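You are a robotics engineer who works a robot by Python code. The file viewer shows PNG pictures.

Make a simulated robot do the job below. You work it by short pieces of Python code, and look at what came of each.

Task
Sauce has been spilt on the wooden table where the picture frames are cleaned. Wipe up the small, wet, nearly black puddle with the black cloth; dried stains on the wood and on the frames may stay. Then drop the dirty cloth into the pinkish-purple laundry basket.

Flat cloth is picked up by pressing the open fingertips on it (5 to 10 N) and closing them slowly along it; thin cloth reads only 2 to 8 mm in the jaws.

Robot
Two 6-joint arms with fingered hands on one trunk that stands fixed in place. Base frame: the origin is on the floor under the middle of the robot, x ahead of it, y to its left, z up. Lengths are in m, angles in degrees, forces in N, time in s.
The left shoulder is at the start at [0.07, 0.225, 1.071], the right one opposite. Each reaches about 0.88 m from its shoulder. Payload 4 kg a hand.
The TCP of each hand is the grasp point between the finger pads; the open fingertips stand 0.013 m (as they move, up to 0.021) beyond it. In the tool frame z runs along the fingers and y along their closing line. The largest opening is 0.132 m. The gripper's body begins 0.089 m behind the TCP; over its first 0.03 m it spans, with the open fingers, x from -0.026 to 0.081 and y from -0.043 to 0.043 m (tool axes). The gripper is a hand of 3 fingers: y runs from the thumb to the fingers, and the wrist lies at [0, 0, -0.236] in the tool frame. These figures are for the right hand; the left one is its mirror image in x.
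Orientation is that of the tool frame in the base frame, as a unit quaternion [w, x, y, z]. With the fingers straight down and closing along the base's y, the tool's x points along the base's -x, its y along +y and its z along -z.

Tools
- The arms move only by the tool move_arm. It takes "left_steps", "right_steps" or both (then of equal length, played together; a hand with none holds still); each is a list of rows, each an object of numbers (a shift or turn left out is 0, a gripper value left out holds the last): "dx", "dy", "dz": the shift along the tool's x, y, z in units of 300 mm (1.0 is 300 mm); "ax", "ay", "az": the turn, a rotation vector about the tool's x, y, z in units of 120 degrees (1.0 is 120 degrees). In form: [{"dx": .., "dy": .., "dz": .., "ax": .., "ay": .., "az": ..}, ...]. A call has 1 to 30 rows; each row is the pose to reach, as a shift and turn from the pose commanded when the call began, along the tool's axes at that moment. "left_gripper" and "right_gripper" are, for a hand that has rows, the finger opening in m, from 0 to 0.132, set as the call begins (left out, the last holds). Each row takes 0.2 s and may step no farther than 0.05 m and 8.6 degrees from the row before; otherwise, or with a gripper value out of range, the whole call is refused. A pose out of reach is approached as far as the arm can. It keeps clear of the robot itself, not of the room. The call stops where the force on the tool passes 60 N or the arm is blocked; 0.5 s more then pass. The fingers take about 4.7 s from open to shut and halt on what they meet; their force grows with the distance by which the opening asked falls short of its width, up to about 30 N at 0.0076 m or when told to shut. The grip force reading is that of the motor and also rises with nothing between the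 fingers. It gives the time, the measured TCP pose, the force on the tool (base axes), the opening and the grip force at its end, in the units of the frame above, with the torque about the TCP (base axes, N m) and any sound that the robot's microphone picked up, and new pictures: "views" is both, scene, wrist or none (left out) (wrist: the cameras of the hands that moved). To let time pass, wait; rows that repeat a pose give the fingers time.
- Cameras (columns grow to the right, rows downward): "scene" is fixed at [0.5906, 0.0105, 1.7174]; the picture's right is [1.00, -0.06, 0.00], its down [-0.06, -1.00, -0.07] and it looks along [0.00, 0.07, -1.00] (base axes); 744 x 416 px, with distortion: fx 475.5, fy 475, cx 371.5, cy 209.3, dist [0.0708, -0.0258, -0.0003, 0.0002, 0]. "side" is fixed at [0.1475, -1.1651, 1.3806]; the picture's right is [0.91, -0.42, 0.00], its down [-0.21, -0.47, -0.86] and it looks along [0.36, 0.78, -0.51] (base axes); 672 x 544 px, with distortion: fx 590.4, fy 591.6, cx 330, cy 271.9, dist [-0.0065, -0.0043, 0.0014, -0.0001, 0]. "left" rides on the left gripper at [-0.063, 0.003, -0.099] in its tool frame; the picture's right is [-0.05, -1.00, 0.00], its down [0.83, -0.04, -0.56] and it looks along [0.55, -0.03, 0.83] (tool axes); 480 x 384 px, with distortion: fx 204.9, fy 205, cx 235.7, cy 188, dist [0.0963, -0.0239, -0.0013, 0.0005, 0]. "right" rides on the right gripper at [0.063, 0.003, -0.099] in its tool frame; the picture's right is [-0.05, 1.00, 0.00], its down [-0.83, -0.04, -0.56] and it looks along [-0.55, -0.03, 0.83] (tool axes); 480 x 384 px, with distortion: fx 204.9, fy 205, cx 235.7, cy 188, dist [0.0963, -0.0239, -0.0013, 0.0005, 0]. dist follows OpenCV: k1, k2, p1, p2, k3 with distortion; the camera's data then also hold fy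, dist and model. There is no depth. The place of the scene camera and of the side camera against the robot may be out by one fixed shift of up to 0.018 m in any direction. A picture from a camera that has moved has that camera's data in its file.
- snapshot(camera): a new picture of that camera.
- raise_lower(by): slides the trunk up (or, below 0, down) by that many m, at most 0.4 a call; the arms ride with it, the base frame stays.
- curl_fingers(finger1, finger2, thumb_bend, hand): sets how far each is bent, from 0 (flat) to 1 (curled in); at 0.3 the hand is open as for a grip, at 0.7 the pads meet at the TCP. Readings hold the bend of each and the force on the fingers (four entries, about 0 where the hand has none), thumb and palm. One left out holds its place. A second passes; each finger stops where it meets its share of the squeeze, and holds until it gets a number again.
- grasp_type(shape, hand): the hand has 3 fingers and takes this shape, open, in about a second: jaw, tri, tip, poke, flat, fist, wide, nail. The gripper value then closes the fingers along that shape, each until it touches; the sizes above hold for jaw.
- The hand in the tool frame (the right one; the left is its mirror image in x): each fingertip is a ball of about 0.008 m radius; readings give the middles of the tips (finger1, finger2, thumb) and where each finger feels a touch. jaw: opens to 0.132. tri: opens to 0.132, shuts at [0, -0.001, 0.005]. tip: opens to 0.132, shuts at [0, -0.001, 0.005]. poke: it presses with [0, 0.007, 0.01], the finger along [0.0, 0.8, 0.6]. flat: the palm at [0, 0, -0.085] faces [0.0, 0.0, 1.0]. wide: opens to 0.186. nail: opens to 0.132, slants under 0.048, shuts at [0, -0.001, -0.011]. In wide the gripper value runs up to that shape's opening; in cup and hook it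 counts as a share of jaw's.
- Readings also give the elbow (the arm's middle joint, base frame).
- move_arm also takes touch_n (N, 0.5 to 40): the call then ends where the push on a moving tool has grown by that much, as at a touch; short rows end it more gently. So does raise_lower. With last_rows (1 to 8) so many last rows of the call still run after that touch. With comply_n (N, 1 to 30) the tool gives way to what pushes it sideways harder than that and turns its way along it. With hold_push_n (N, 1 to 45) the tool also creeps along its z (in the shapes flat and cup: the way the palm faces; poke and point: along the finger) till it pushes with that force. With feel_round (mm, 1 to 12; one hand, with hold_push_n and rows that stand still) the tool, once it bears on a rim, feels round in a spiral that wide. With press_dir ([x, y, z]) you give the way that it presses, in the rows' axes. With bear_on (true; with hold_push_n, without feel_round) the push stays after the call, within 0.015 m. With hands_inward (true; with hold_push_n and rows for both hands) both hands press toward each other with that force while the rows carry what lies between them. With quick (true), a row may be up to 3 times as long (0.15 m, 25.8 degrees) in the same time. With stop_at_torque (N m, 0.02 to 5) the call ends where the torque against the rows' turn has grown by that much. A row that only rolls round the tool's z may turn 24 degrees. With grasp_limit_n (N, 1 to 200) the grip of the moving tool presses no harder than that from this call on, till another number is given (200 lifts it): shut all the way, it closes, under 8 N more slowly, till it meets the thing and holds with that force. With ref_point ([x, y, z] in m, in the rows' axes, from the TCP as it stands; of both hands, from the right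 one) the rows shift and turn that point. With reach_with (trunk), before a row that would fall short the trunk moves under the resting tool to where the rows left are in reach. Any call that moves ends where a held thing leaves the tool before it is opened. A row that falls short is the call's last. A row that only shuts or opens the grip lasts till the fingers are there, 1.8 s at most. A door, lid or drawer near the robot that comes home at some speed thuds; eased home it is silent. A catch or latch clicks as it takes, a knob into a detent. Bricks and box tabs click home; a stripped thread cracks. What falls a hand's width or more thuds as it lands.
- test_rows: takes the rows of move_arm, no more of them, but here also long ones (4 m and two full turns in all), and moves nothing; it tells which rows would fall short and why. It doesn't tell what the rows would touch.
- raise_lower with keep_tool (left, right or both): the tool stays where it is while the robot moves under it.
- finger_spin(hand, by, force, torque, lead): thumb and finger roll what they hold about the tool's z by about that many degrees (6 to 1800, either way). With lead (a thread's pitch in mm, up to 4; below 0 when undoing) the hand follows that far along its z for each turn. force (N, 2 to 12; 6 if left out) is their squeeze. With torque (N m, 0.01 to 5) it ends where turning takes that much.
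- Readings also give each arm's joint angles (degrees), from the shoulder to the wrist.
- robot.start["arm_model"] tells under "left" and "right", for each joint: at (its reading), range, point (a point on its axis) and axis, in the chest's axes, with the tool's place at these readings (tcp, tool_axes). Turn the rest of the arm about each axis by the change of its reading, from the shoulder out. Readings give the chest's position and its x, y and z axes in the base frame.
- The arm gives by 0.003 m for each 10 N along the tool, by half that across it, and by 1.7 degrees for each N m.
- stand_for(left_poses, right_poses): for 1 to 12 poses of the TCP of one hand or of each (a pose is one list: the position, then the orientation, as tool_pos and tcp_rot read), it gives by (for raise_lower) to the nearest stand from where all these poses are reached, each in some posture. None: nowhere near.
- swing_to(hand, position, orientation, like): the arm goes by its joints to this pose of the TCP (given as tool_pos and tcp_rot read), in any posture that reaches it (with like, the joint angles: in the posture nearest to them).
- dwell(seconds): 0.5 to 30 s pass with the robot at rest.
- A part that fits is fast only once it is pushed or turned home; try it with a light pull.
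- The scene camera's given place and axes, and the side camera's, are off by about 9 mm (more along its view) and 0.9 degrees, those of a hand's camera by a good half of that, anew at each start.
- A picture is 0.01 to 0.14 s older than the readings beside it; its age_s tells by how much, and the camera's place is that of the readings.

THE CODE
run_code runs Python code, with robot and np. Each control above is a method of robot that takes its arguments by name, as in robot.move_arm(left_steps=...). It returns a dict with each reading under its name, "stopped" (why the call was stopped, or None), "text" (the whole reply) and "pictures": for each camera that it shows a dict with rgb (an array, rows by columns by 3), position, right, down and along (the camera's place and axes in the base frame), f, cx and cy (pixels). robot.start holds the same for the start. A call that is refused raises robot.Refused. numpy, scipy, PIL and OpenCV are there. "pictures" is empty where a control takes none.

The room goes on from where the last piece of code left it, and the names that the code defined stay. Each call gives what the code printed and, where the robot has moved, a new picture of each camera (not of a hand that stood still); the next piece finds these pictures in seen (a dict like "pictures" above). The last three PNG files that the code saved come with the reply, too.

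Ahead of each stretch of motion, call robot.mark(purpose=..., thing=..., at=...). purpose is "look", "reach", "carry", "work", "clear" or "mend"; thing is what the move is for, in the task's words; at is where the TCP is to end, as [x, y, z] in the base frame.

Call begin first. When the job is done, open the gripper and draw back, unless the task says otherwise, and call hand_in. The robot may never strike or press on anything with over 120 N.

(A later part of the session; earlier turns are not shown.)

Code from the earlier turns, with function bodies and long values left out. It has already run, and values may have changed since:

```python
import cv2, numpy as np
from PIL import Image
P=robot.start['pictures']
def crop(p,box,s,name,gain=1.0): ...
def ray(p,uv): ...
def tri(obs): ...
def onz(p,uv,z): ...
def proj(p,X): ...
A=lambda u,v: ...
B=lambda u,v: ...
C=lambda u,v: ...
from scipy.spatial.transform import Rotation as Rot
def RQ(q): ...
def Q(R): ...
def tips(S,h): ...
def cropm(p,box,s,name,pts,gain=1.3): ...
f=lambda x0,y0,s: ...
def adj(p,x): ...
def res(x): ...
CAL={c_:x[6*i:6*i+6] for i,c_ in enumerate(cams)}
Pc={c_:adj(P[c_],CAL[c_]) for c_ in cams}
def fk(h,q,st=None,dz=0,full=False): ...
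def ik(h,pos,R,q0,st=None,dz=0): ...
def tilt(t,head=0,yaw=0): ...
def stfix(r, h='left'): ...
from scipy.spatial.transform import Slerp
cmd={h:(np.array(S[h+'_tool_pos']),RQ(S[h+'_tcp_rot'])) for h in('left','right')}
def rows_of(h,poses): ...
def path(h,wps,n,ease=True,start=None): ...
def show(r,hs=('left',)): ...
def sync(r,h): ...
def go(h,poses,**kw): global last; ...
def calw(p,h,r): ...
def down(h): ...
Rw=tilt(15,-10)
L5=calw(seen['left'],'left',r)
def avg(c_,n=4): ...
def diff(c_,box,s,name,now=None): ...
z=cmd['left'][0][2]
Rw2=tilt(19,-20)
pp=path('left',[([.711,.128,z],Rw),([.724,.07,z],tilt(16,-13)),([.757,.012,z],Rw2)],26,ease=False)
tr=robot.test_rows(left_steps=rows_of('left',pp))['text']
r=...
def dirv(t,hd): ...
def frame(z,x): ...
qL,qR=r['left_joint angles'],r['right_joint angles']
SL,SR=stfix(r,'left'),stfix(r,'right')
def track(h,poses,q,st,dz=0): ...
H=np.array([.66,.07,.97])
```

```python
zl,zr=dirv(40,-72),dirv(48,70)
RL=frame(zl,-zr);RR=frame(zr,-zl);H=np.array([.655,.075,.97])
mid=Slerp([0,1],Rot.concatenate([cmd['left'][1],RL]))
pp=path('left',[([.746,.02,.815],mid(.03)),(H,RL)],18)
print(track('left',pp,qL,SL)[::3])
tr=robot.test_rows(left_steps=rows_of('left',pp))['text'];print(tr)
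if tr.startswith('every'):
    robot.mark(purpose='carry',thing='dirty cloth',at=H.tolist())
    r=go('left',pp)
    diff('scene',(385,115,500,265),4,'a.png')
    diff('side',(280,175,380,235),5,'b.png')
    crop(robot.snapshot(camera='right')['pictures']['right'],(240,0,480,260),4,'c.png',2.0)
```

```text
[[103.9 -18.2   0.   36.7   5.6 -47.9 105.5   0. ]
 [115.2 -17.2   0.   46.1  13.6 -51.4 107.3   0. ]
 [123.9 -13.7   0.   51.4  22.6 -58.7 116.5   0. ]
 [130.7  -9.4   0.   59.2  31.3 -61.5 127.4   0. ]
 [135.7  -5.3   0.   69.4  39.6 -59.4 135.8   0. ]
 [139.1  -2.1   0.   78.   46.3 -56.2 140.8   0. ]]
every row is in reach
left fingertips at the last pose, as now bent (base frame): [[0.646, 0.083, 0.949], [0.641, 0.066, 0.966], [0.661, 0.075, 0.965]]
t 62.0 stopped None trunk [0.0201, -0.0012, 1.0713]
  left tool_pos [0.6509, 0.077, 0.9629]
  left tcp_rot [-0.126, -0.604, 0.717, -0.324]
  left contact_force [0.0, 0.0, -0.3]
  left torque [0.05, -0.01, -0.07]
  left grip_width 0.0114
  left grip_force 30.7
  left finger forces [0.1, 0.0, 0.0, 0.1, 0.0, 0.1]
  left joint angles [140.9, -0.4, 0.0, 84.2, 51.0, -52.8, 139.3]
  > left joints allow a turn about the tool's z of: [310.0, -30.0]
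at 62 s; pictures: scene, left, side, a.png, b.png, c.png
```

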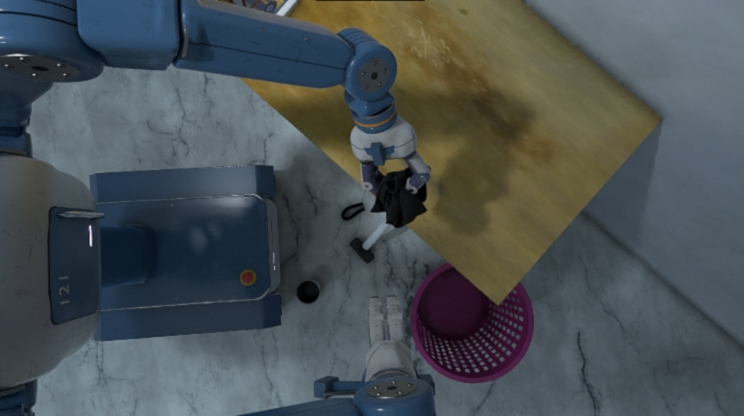

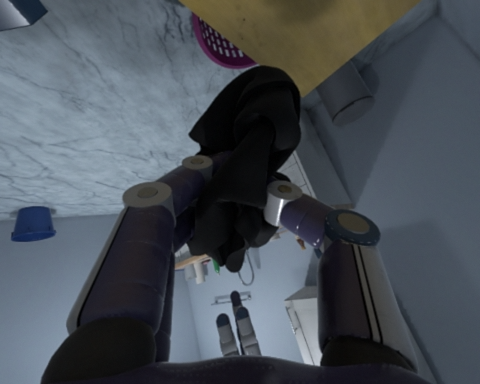

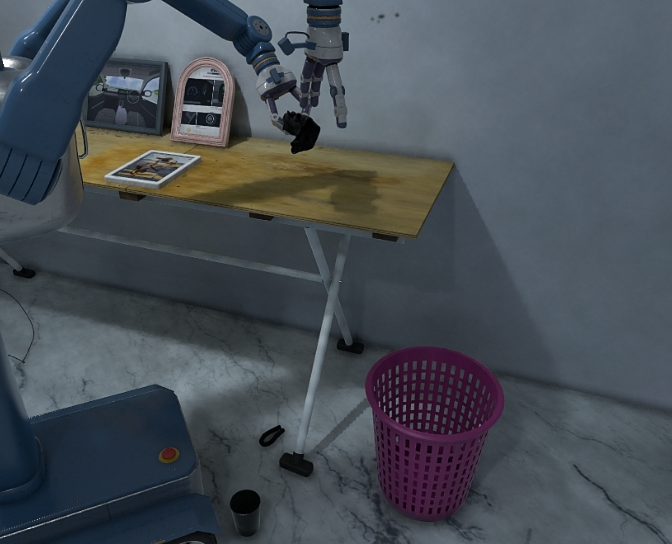

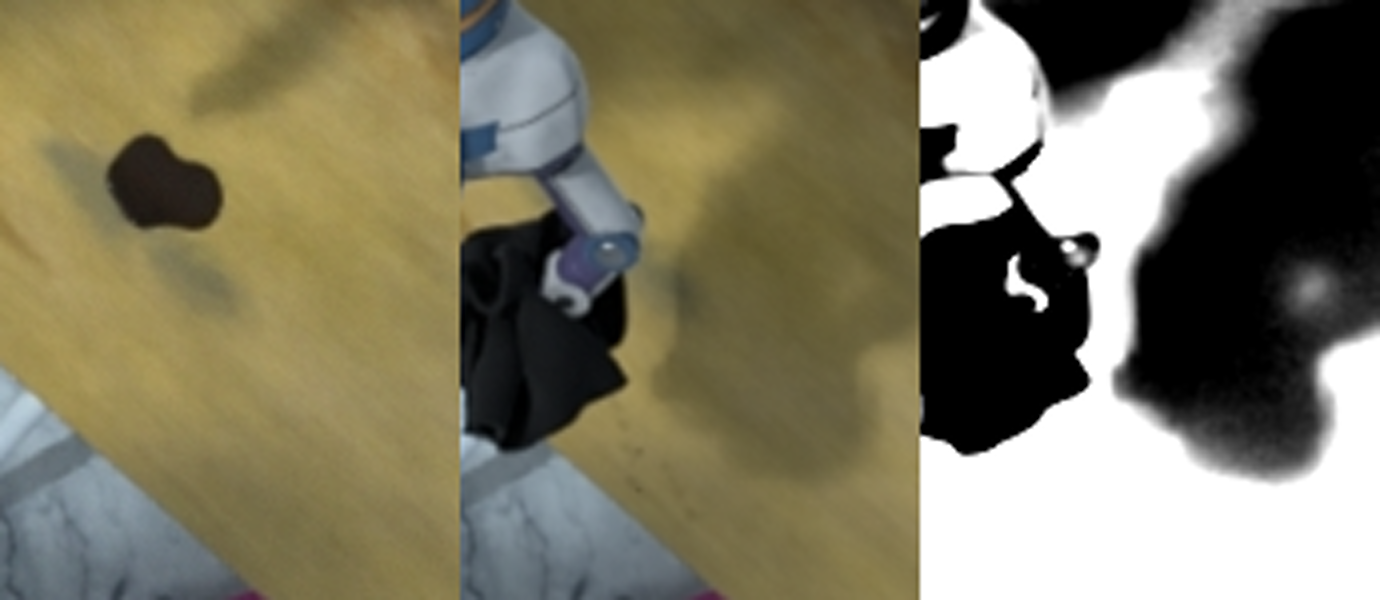

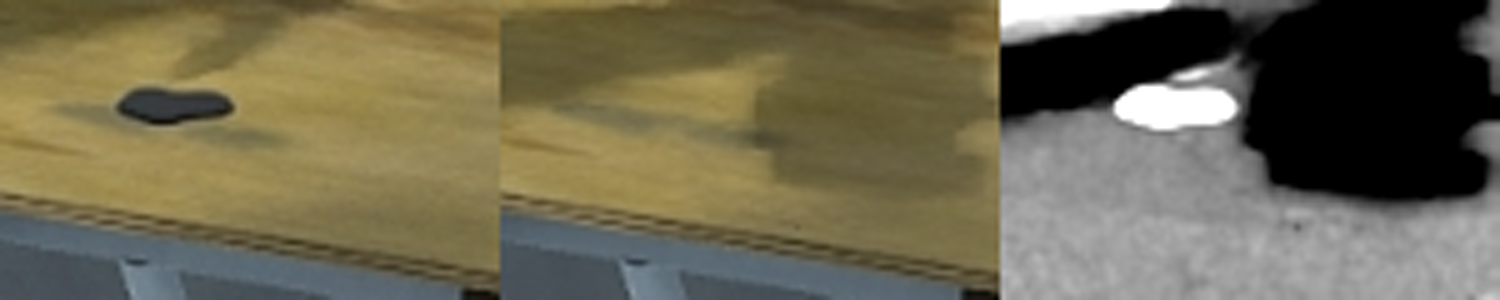

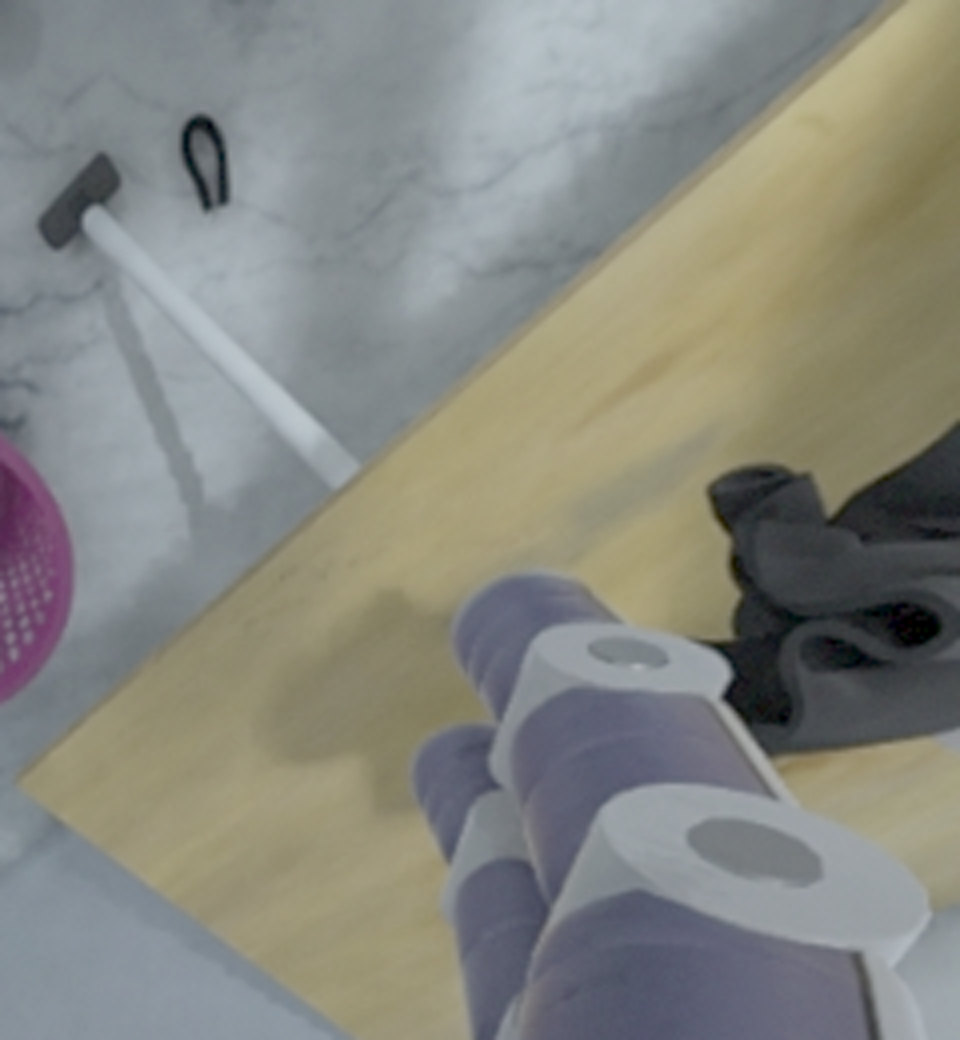

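```python
sync(r,'left')
la=avg('left',6);crop(la,(170,0,330,90),7,'a.png',1.8)
sa=avg('scene',8)
def diff2(c_,box,s,name,now):
    A_=P[c_]['rgb'][box[1]:box[3],box[0]:box[2]].astype(float);B_=now['rgb'][box[1]:box[3],box[0]:box[2]].astype(float)
    rt=cv2.GaussianBlur(B_.mean(2),(0,0),.6)/cv2.GaussianBlur(A_.mean(2),(0,0),.6)
    from scipy.ndimage import median_filter
    rt/=median_filter(rt,21)
    D=np.repeat((128+(rt-1)*900).clip(0,255)[...,None],3,2)
    im=np.hstack([A_*1.4,B_*1.4,D]).clip(0,255).astype(np.uint8)
    Image.fromarray(cv2.resize(im,None,fx=s,fy=s,interpolation=cv2.INTER_CUBIC)).save(name)
diff2('scene',(410,200,470,265),8,'b.png',sa)
ra=avg('right',6);crop(ra,(290,100,410,190),8,'c.png',1.3)
print(onz(Pc['scene'],(429,237),.747),onz(Pc['scene'],(429,227),.747))
```

```text
[0.7211 0.0011 0.747 ] [0.7225 0.0215 0.747 ]
at 62 s; pictures: a.png, b.png, c.png
```

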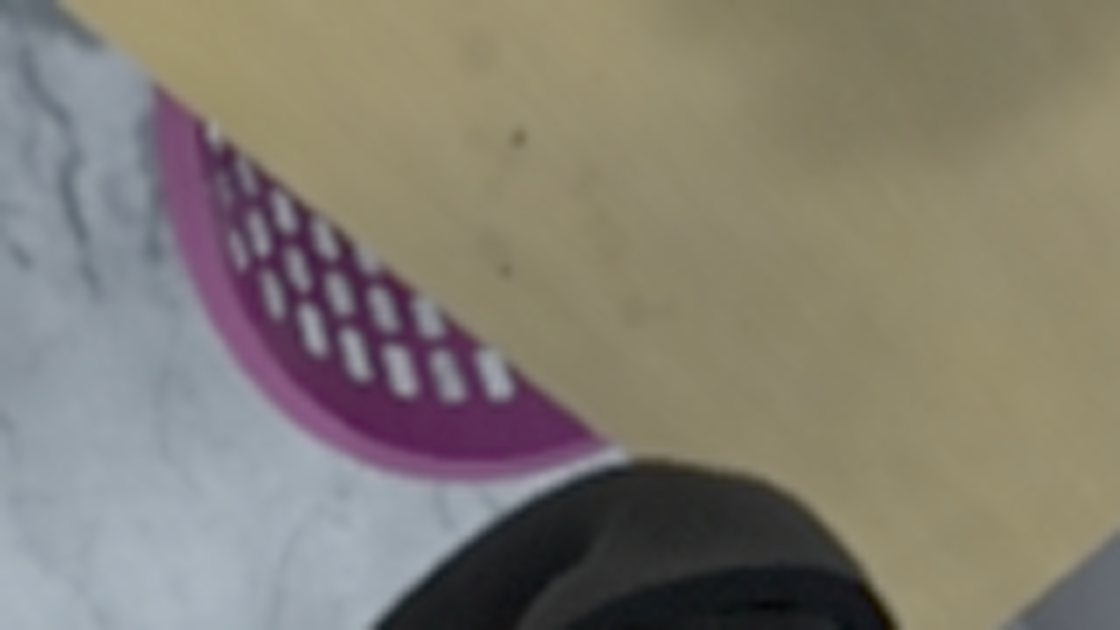

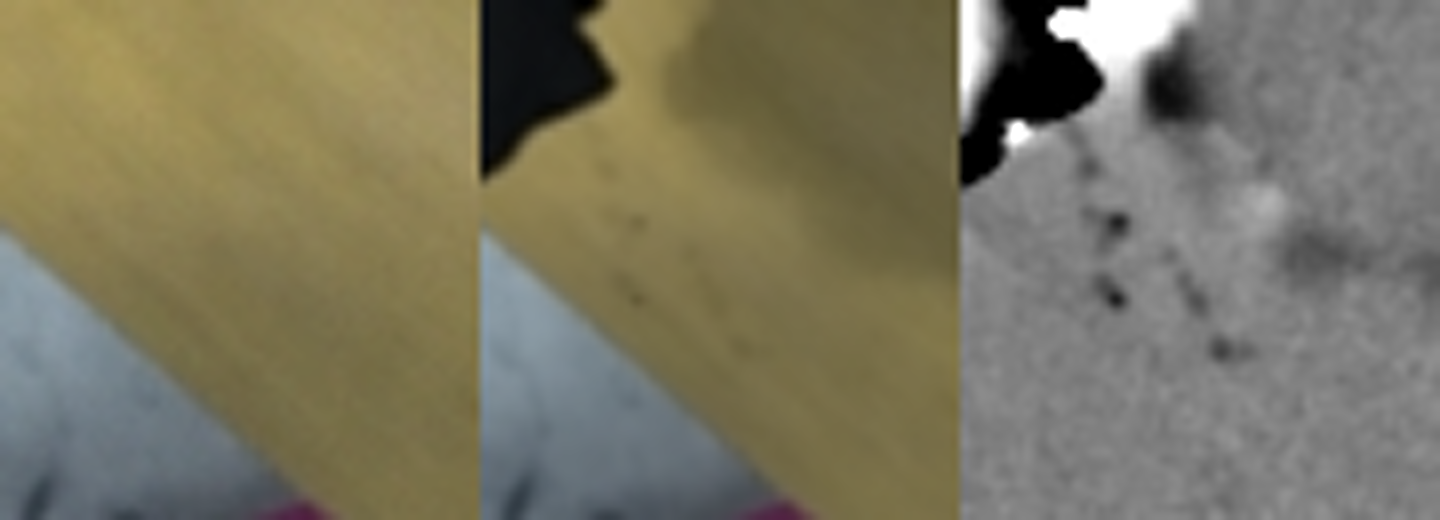

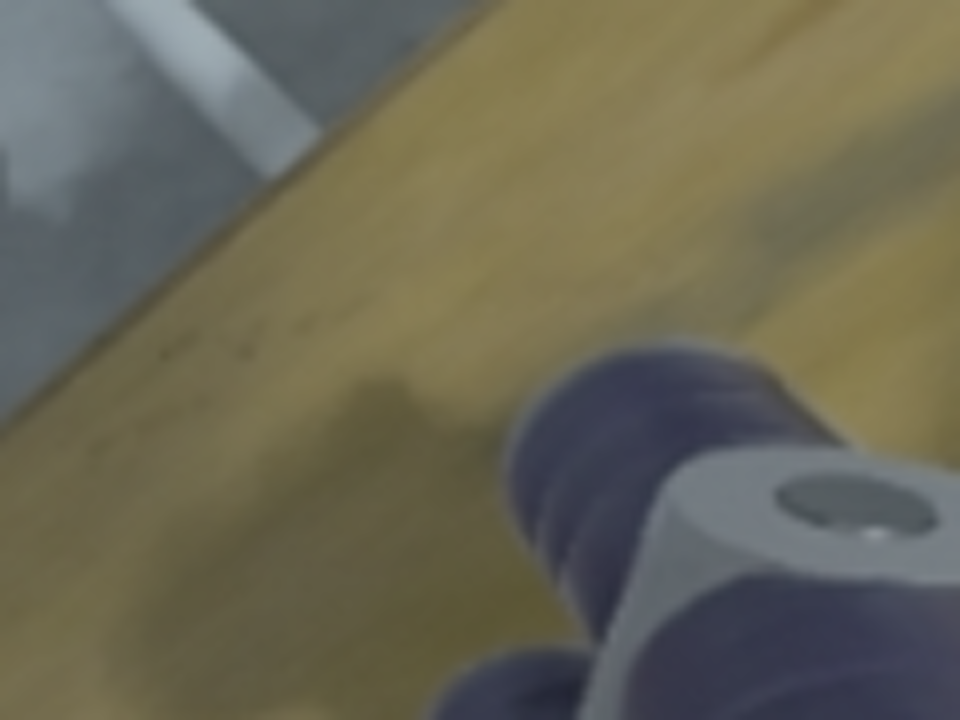

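```python
pL,RLm=cmd['left']
loc=[[0,0,0],[.045,0,0],[.045,.04,0],[.045,-.04,0],[.045,0,.02],[.045,0,-.02],[.065,0,0]]
W=pL+RLm.apply(loc)
cropm(adj(sa,CAL['scene']),(345,135,445,240),9,'a.png',np.vstack([W,tips(r,'left')]),2.4)
cropm(adj(avg('side'),CAL['side']),(255,80,345,165),10,'b.png',W,2.4)
cropm(calw(la,'left',r),(140,50,350,300),4,'c.png',W,2.4)
```

```text
at 62 s; pictures: a.png, b.png, c.png
```

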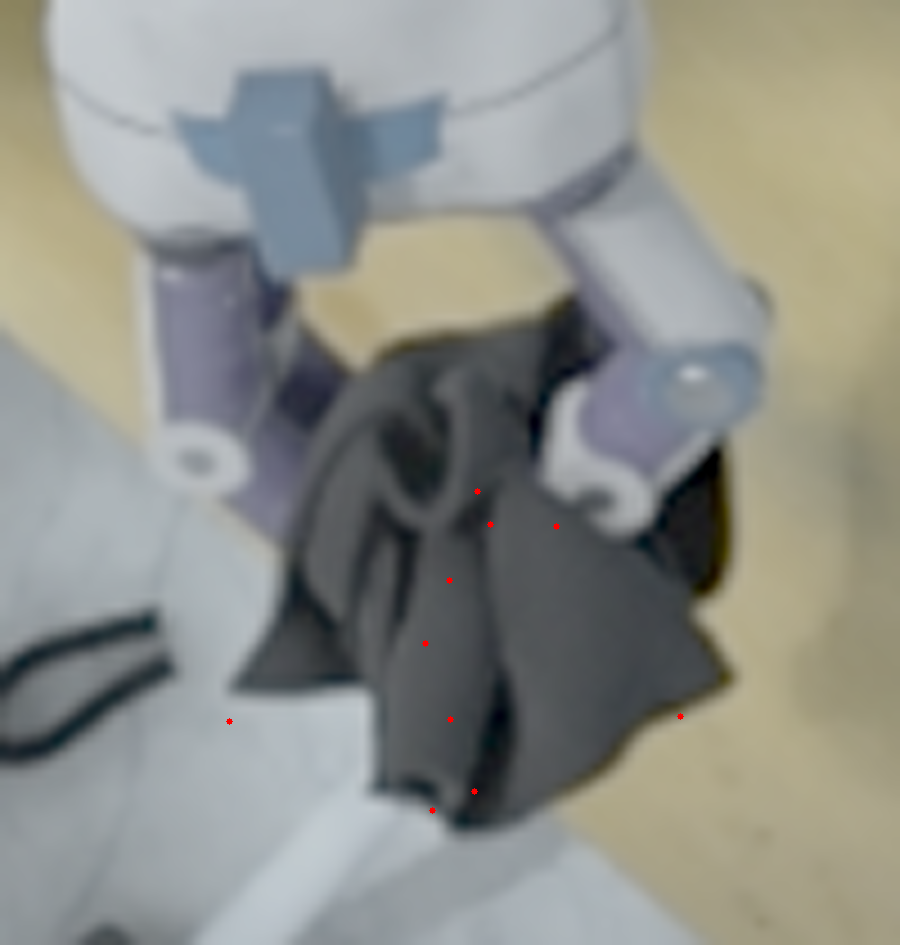

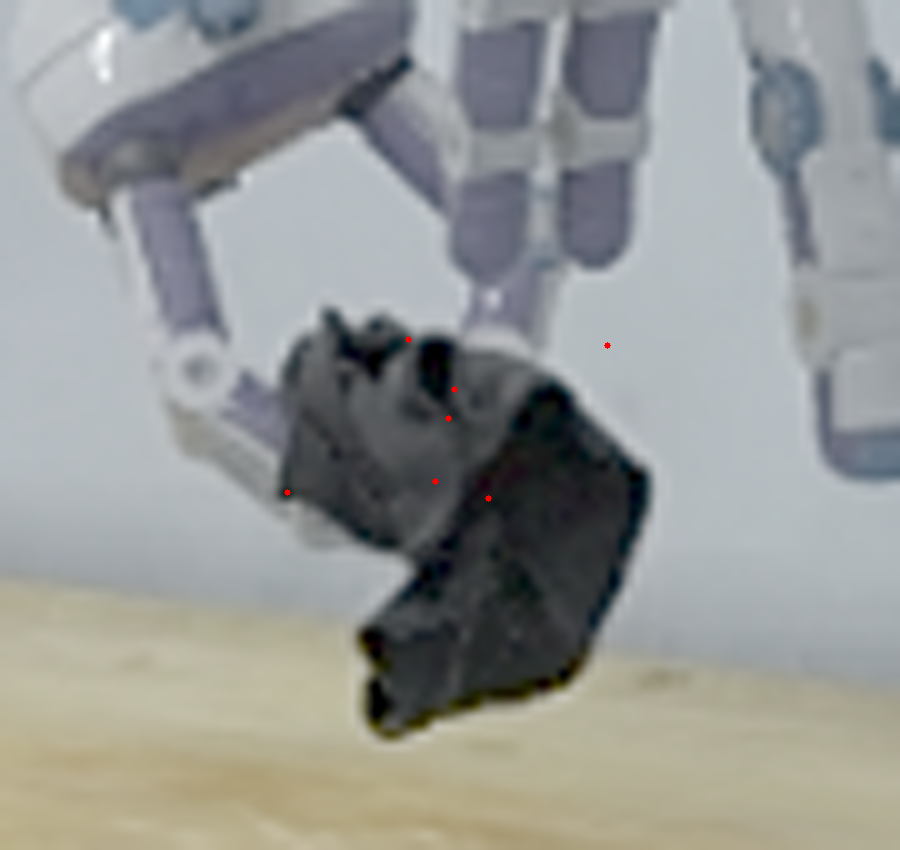

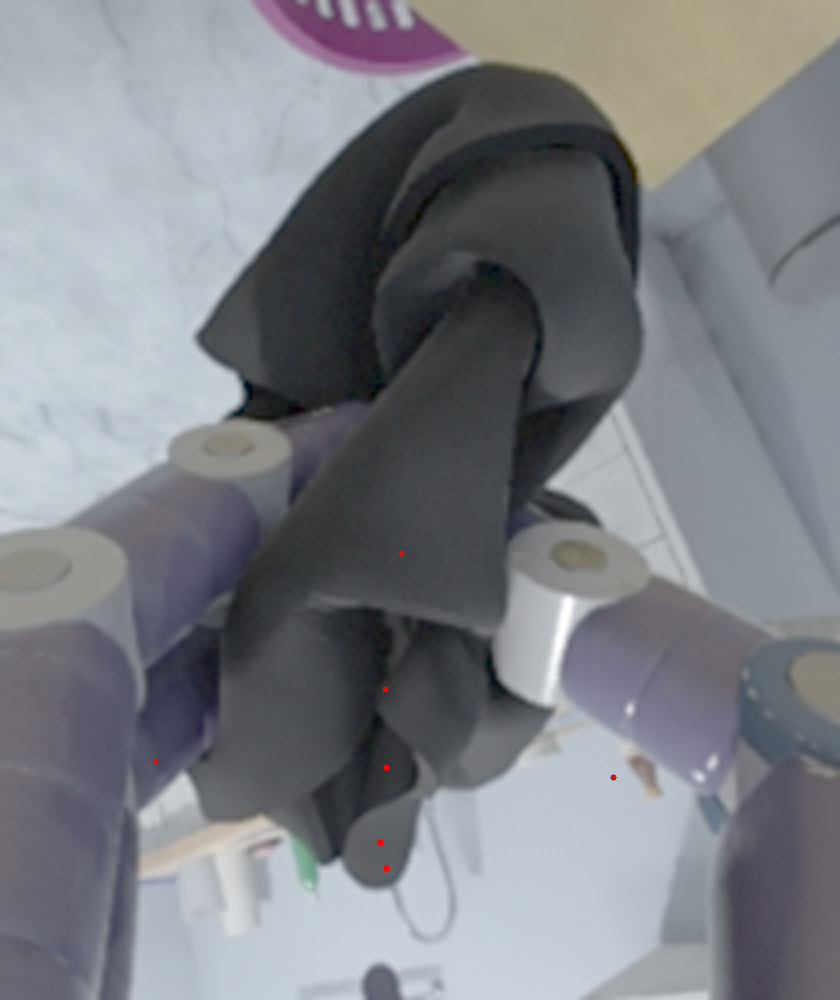

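```python
sync(r,'right')
Ml=RLm.as_matrix();RR=frame(-Ml[:,0],-Ml[:,2])
G=pL+RLm.apply([.042,-.002,-.001]);G0=pL+RLm.apply([.095,-.002,-.001]);G1=pL+RLm.apply([.14,-.002,0.006])
mid=Slerp([0,1],Rot.concatenate([cmd['right'][1],RR]))
pp=path('right',[(G1,mid(.75)),(G0,RR)],17)
print(G,Ml[:,0]);print(track('right',pp+[(G,RR)],r['right_joint angles'],SR)[1::2])
tr=robot.test_rows(right_steps=rows_of('right',pp+[(G,RR)]))['text'];print(tr)
tr=robot.test_rows(right_steps=rows_of('right',pp))['text']
if tr.startswith('every'):
    robot.mark(purpose='reach',thing='dirty cloth',at=G.tolist())
    r=go('right',pp,right_gripper=.09)
    W=pL+RLm.apply([[.042,-.002,-.001],[.042,.04,0],[.042,-.04,0],[.042,0,.02],[.042,0,-.02]])
    cropm(calw(avg('right',2),'right',r),(100,20,380,280),4,'a.png',W,2.2)
```

```text
[0.64257117 0.04454009 0.98831624] [-0.23843094 -0.78467868  0.57221505]
[[145.   -7.7   0.   61.   10.1 -84.3 -81.2   0. ]
 [143.4  -6.6   0.   59.5  15.2 -85.8 -74.    0. ]
 [142.5  -5.4   0.   60.2  22.3 -85.1 -65.3   0. ]
 [142.8  -4.2   0.   64.3  30.8 -81.4 -56.8   0. ]
 [143.9  -3.6   0.   70.9  40.4 -75.2 -50.2   0. ]
 [145.   -3.8   0.   78.4  51.  -68.3 -46.5   0. ]
 [145.6  -4.9   0.   84.7  61.9 -62.7 -45.6   0. ]
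 [145.8  -6.3   0.   89.2  71.1 -59.3 -46.    0. ]
 [140.9 -13.1   0.   86.9  81.1 -57.1 -47.4   0. ]]
every row is in reach
right fingertips at the last pose, as now bent (base frame): [[0.709, 0.052, 1.019], [0.715, 0.037, 1.001], [0.571, 0.052, 0.964]]
t 66.8 stopped None trunk [0.0198, -0.0011, 1.0713]
  right tool_pos [0.628, 0.0042, 1.0209]
  right tcp_rot [-0.196, 0.595, 0.657, 0.42]
  right contact_force [0.1, 0.8, -0.2]
  right torque [0.01, 0.01, -0.01]
  right grip_width 0.0875
  right grip_force 0.2
  right finger forces [0.0, 0.0, 0.0, 0.1, 0.1, 0.1]
  right joint angles [146.7, -7.2, 0.0, 91.3, 74.9, -58.4, -46.7]
  > right joints allow a turn about the tool's z of: [210.0, -120.0]
at 67 s; pictures: scene, right, side, a.png
```

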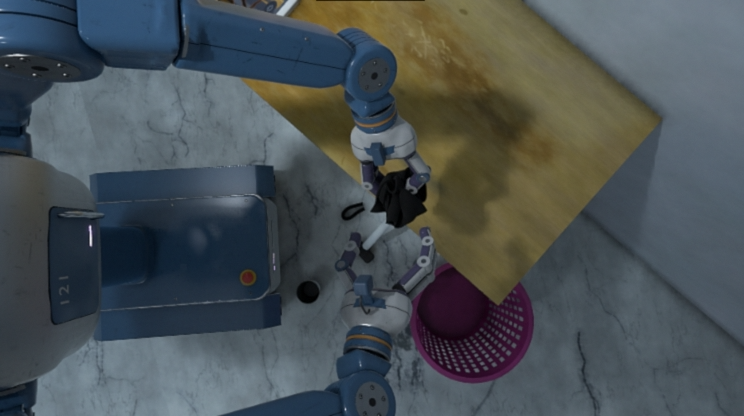

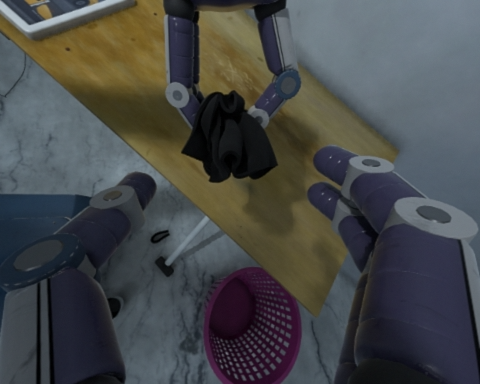

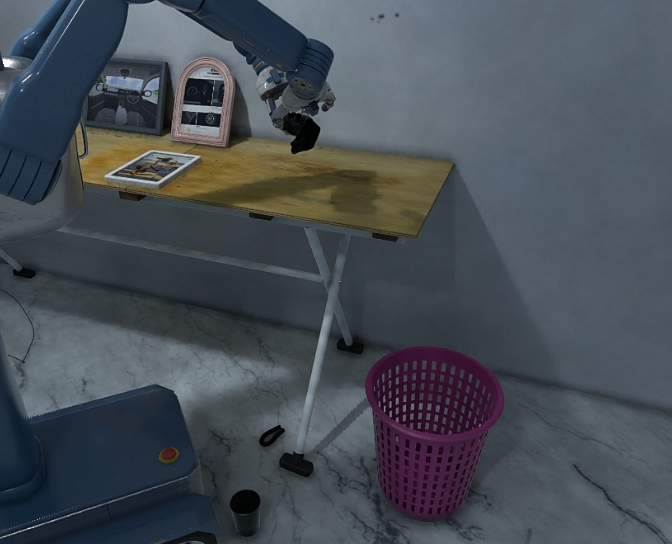

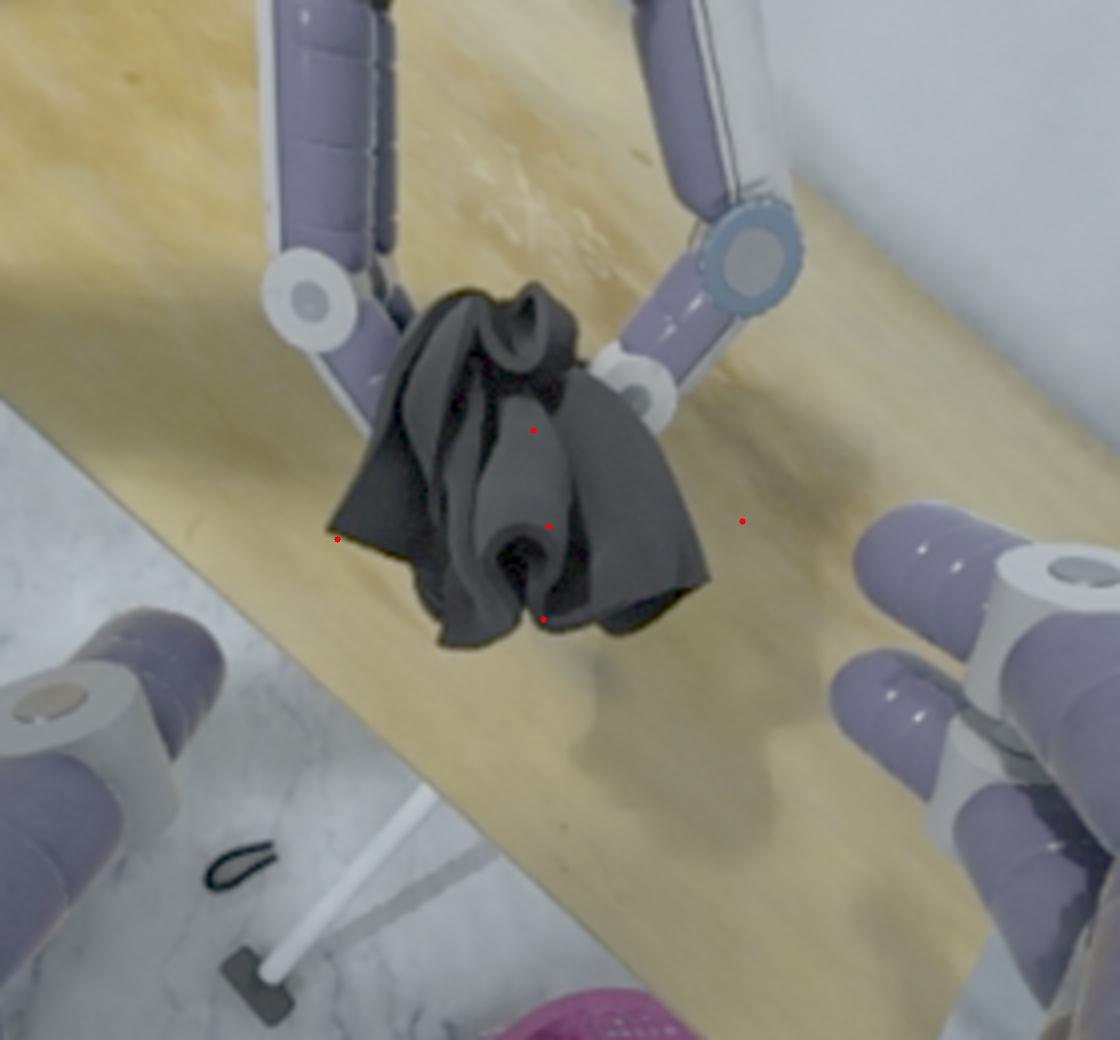

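```python
sync(r,'left');pL,RLm=cmd['left']
G=pL+RLm.apply([.042,.002,-.001])
r=go('right',path('right',[(G,RR)],5))
print(RLm.inv().apply(tips(r,'right')-np.array(r['left_tool_pos'])))
if not r['stopped']:
    r=go('right',[cmd['right']],right_gripper=0.0,grasp_limit_n=20)
    show(r,('left',))
    print(RLm.inv().apply(tips(r,'right')-np.array(r['left_tool_pos'])))
crop(avg('right',2),(100,20,380,300),3,'a.png',2.2)
crop(avg('scene',2),(335,135,455,280),7,'b.png',2.2)
```

```text
t 68.8 stopped None trunk [0.02, -0.0011, 1.0713]
  right tool_pos [0.6362, 0.0447, 0.9868]
  right tcp_rot [-0.196, 0.595, 0.657, 0.42]
  right contact_force [0.5, -0.2, 0.0]
  right torque [0.04, -0.02, -0.03]
  right grip_width 0.0875
  right grip_force 0.1
  right finger forces [0.0, 0.1, 0.0, 0.1, 0.1, 0.2]
  right joint angles [142.0, -13.5, 0.0, 88.8, 82.3, -57.1, -48.9]
  > right joints allow a turn about the tool's z of: [210.0, -120.0]
[[ 0.03749514 -0.04837595 -0.01347426]
 [ 0.0367892  -0.04853379  0.01132527]
 [ 0.03786099  0.05759807 -0.00103633]]
t 74.3 stopped None trunk [0.02, -0.0012, 1.0713]
  right tool_pos [0.6362, 0.0442, 0.9871]
  right tcp_rot [-0.196, 0.595, 0.657, 0.42]
  right contact_force [0.6, 0.5, 1.3]
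  right torque [0.0, 0.0, 0.02]
  right grip_width 0.0016
  right grip_force 0.1
  right finger forces [0.1, 0.0, 0.0, 0.1, 0.1, 0.1]
  right joint angles [142.0, -13.4, 0.0, 88.8, 82.3, -57.1, -48.9]
  > right joints allow a turn about the tool's z of: [210.0, -120.0]
t 74.3 stopped None trunk [0.02, -0.0012, 1.0713]
  left tool_pos [0.6508, 0.0771, 0.963]
  left tcp_rot [-0.125, -0.604, 0.717, -0.325]
  left contact_force [1.4, -0.6, -0.3]
  left torque [0.04, -0.04, -0.05]
  left grip_width 0.0114
  left grip_force 29.7
  left finger forces [0.1, 0.0, 0.1, 0.0, 0.0, 0.0]
  left joint angles [140.9, -0.4, 0.0, 84.2, 51.0, -52.9, 139.2]
  > right joints allow a turn about the tool's z of: [210.0, -120.0]
[[ 0.03689787  0.00309619 -0.01317755]
 [ 0.0367927   0.00274157  0.01102169]
 [ 0.03742556  0.02527142 -0.00132763]]
at 75 s; pictures: scene, right, side, a.png, b.png
```

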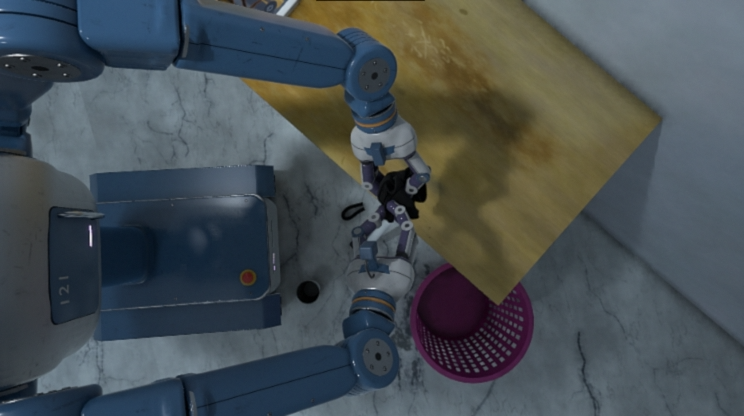

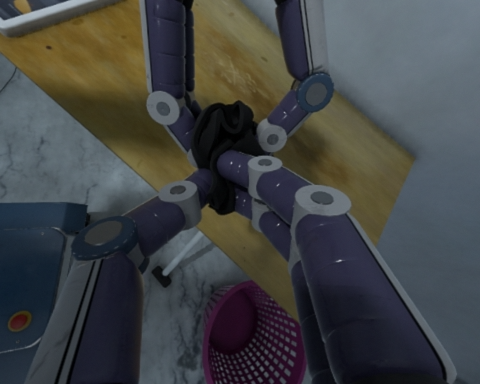

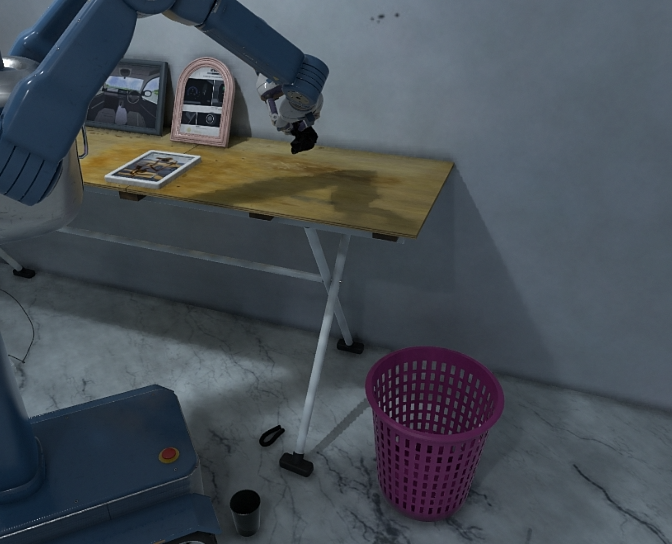

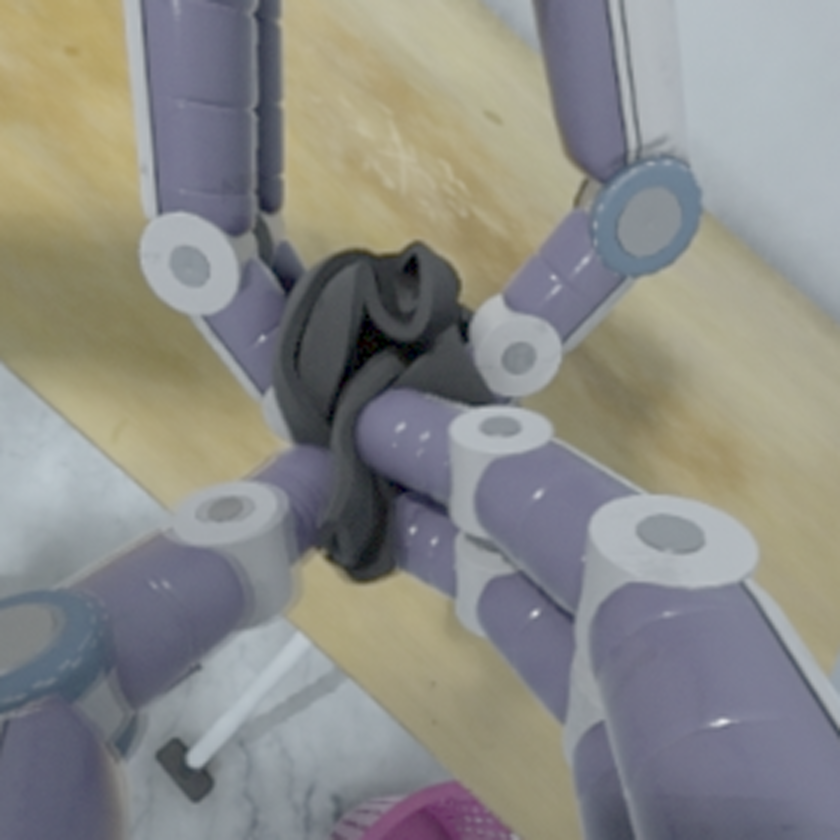

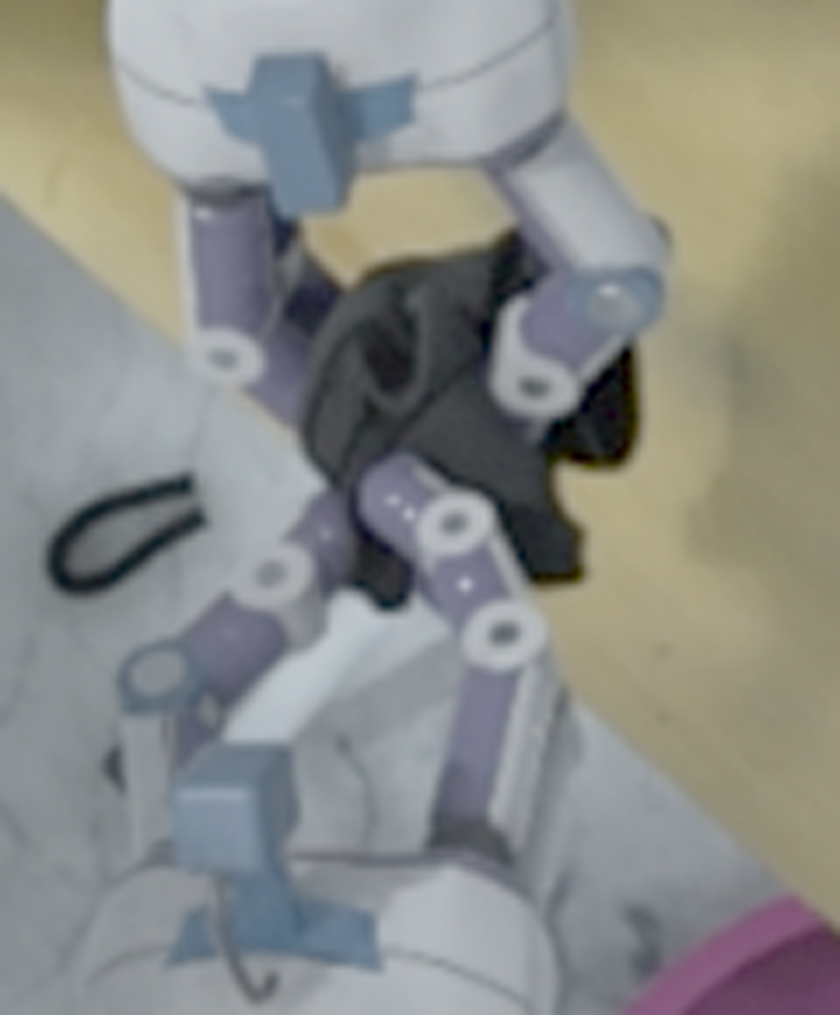

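```python
s=robot.snapshot(camera='left');print(s['text'])
crop(s['pictures']['left'],(120,50,370,340),3,'a.png',2.4)
if 'right_grip_force' not in s:
    r=robot.dwell(seconds=0.5);print(r['text'])
```

```text
taken
t: 75.5
left_tool_pos: [0.6508, 0.077, 0.9629]
left_tcp_rot: [-0.125, -0.604, 0.717, -0.325]
left_contact_force: [-1.3, 0.1, -0.9]
left_mean force: [-0.37, -0.02, -0.93]
left_torque: [0.01, -0.05, -0.04]
left_grip_width: 0.0114
left_grip_force: 29.5
left_shape: jaw
left_bend: [0.71, 0.72, 0.65]
left_finger forces: [0.0, 0.1, 0.0, 0.0, 0.1, 0.0]
left_fingertips: [[-0.0127, 0.0055, 0.005], [0.0117, 0.0059, 0.0015], [0.0001, -0.0119, 0.0008]]
left_joint angles: [140.9, -0.4, 0.0, 84.2, 51.0, -52.8, 139.2]
left_elbow: [0.2973, 0.2249, 1.301]
right_tool_pos: [0.6363, 0.0442, 0.9872]
right_tcp_rot: [-0.196, 0.595, 0.657, 0.42]
right_contact_force: [-0.3, 0.1, 0.6]
right_mean force: [0.09, -0.25, 0.37]
right_torque: [0.0, 0.03, 0.03]
right_grip_width: 0.0
right_grip_force: 20.3
right_shape: jaw
right_bend: [0.73, 0.72, 0.66]
right_finger forces: [0.0, 0.1, 0.0, 0.0, 0.0, 0.1]
right_fingertips: [[0.0122, -0.0017, 0.0049], [-0.012, 0.0015, 0.0059], [0.0003, -0.016, 0.0035]]
right_joint angles: [142.1, -13.4, 0.0, 88.8, 82.3, -57.1, -48.9]
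right_elbow: [0.2842, -0.15, 1.2975]
trunk travel left (down, up): [-0.604, 0.236]
chest position: [0.02, -0.0012, 1.0713]
chest axes: [[0.9998, 0.0, -0.0192], [0.0, 1.0, 0.0], [0.0192, 0.0, 0.9998]]
at 75 s; pictures: scene, side, a.png
```

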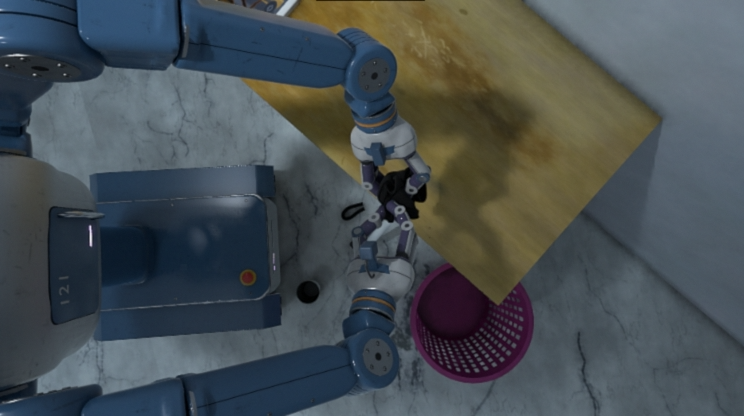

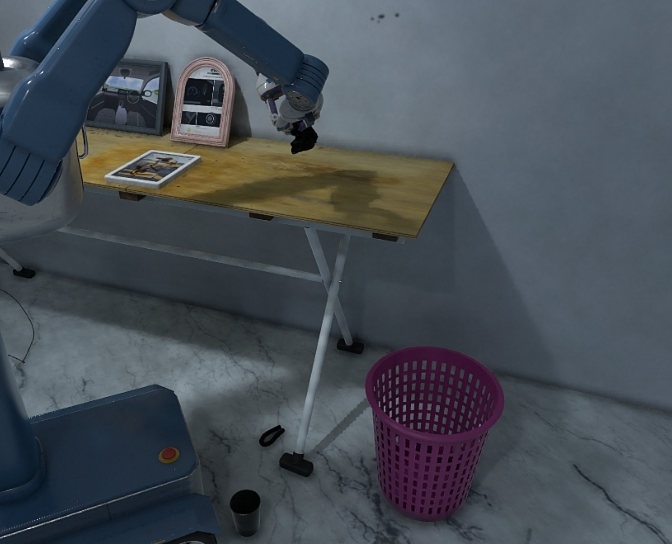

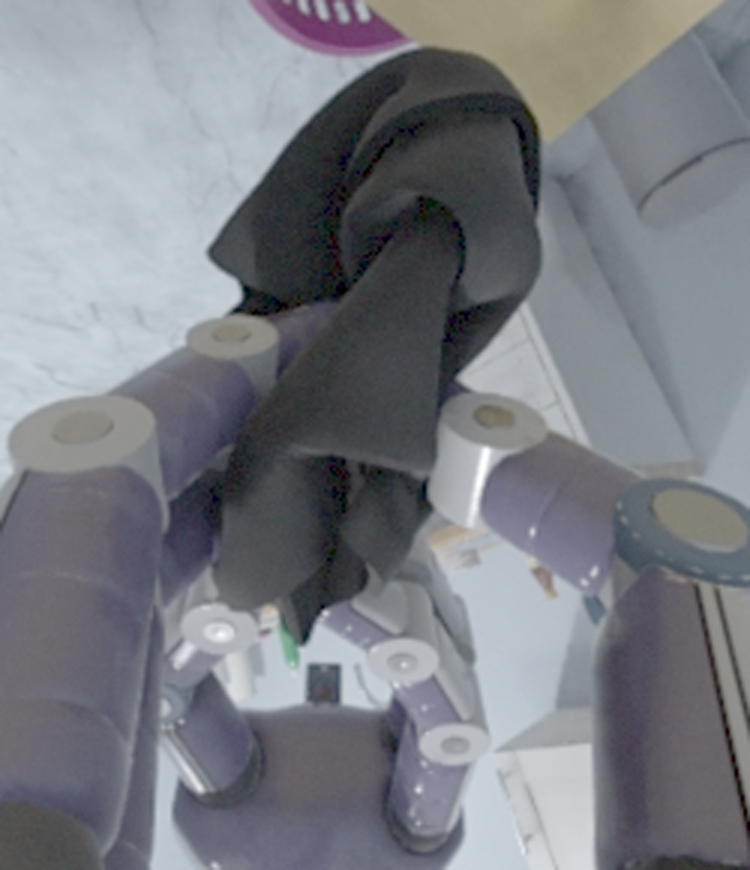

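```python
crop(avg('right',3),(160,85,310,240),6,'a.png',2.4)
```

```text
at 75 s; pictures: a.png
```

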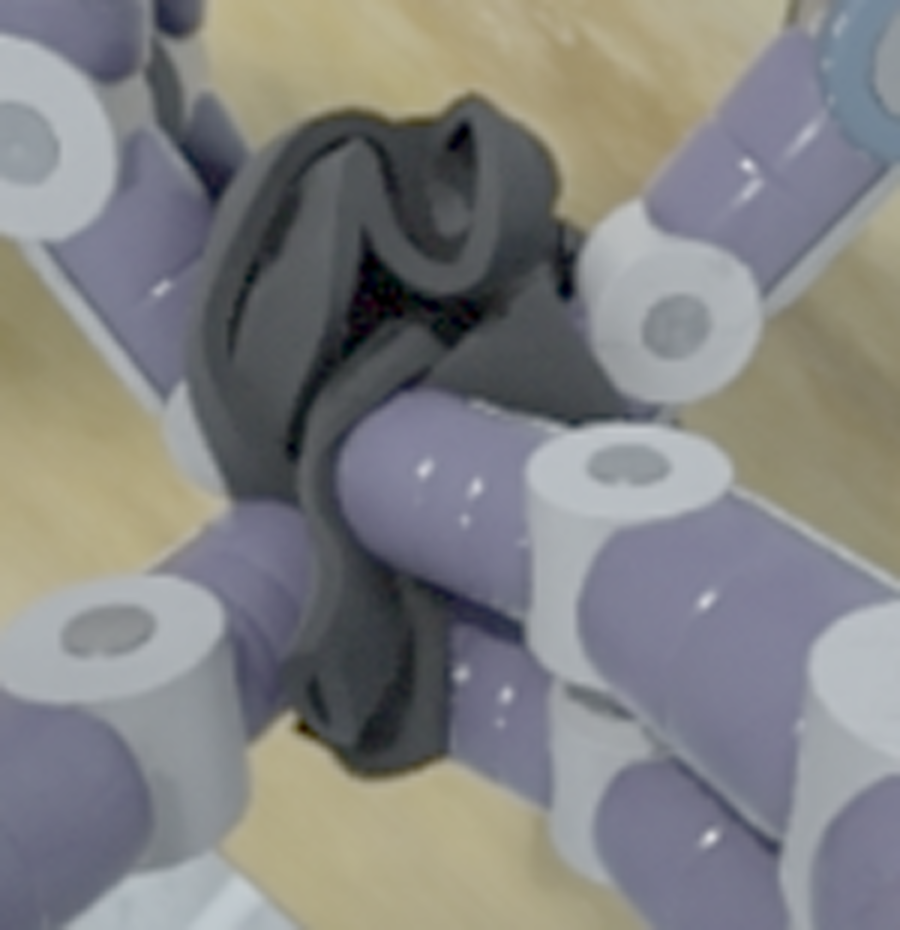

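```python
robot.mark(purpose='clear',thing='dirty cloth',at=[.58,.24,1.13])
r=go('left',[cmd['left']],left_gripper=.11)
show(r,('right',))
crop(avg('side',2),(245,70,355,200),7,'b.png',2.2)
crop(avg('right',2),(100,20,380,300),3,'a.png',2.2)
```

```text
t 76.8 stopped None trunk [0.02, -0.0012, 1.0713]
  left tool_pos [0.6508, 0.077, 0.9631]
  left tcp_rot [-0.126, -0.604, 0.717, -0.324]
  left contact_force [1.3, -0.5, 0.3]
  left torque [-0.01, -0.03, 0.05]
  left grip_width 0.1102
  left grip_force 0.1
  left finger forces [0.2, 0.1, 0.1, 0.1, 0.0, 0.1]
  left joint angles [140.9, -0.3, 0.0, 84.2, 51.1, -52.9, 139.3]
  > left joints allow a turn about the tool's z of: [310.0, -30.0]
t 76.8 stopped None trunk [0.02, -0.0012, 1.0713]
  right tool_pos [0.6362, 0.0443, 0.987]
  right tcp_rot [-0.196, 0.595, 0.657, 0.42]
  right contact_force [0.3, -0.5, -0.5]
  right torque [0.02, -0.02, 0.04]
  right grip_width 0.0
  right grip_force 20.1
  right finger forces [0.0, 0.0, 0.1, 0.1, 0.0, 0.0]
  right joint angles [142.0, -13.4, 0.0, 88.8, 82.3, -57.1, -48.9]
  > left joints allow a turn about the tool's z of: [310.0, -30.0]
at 79 s; pictures: scene, left, side, b.png, a.png
```

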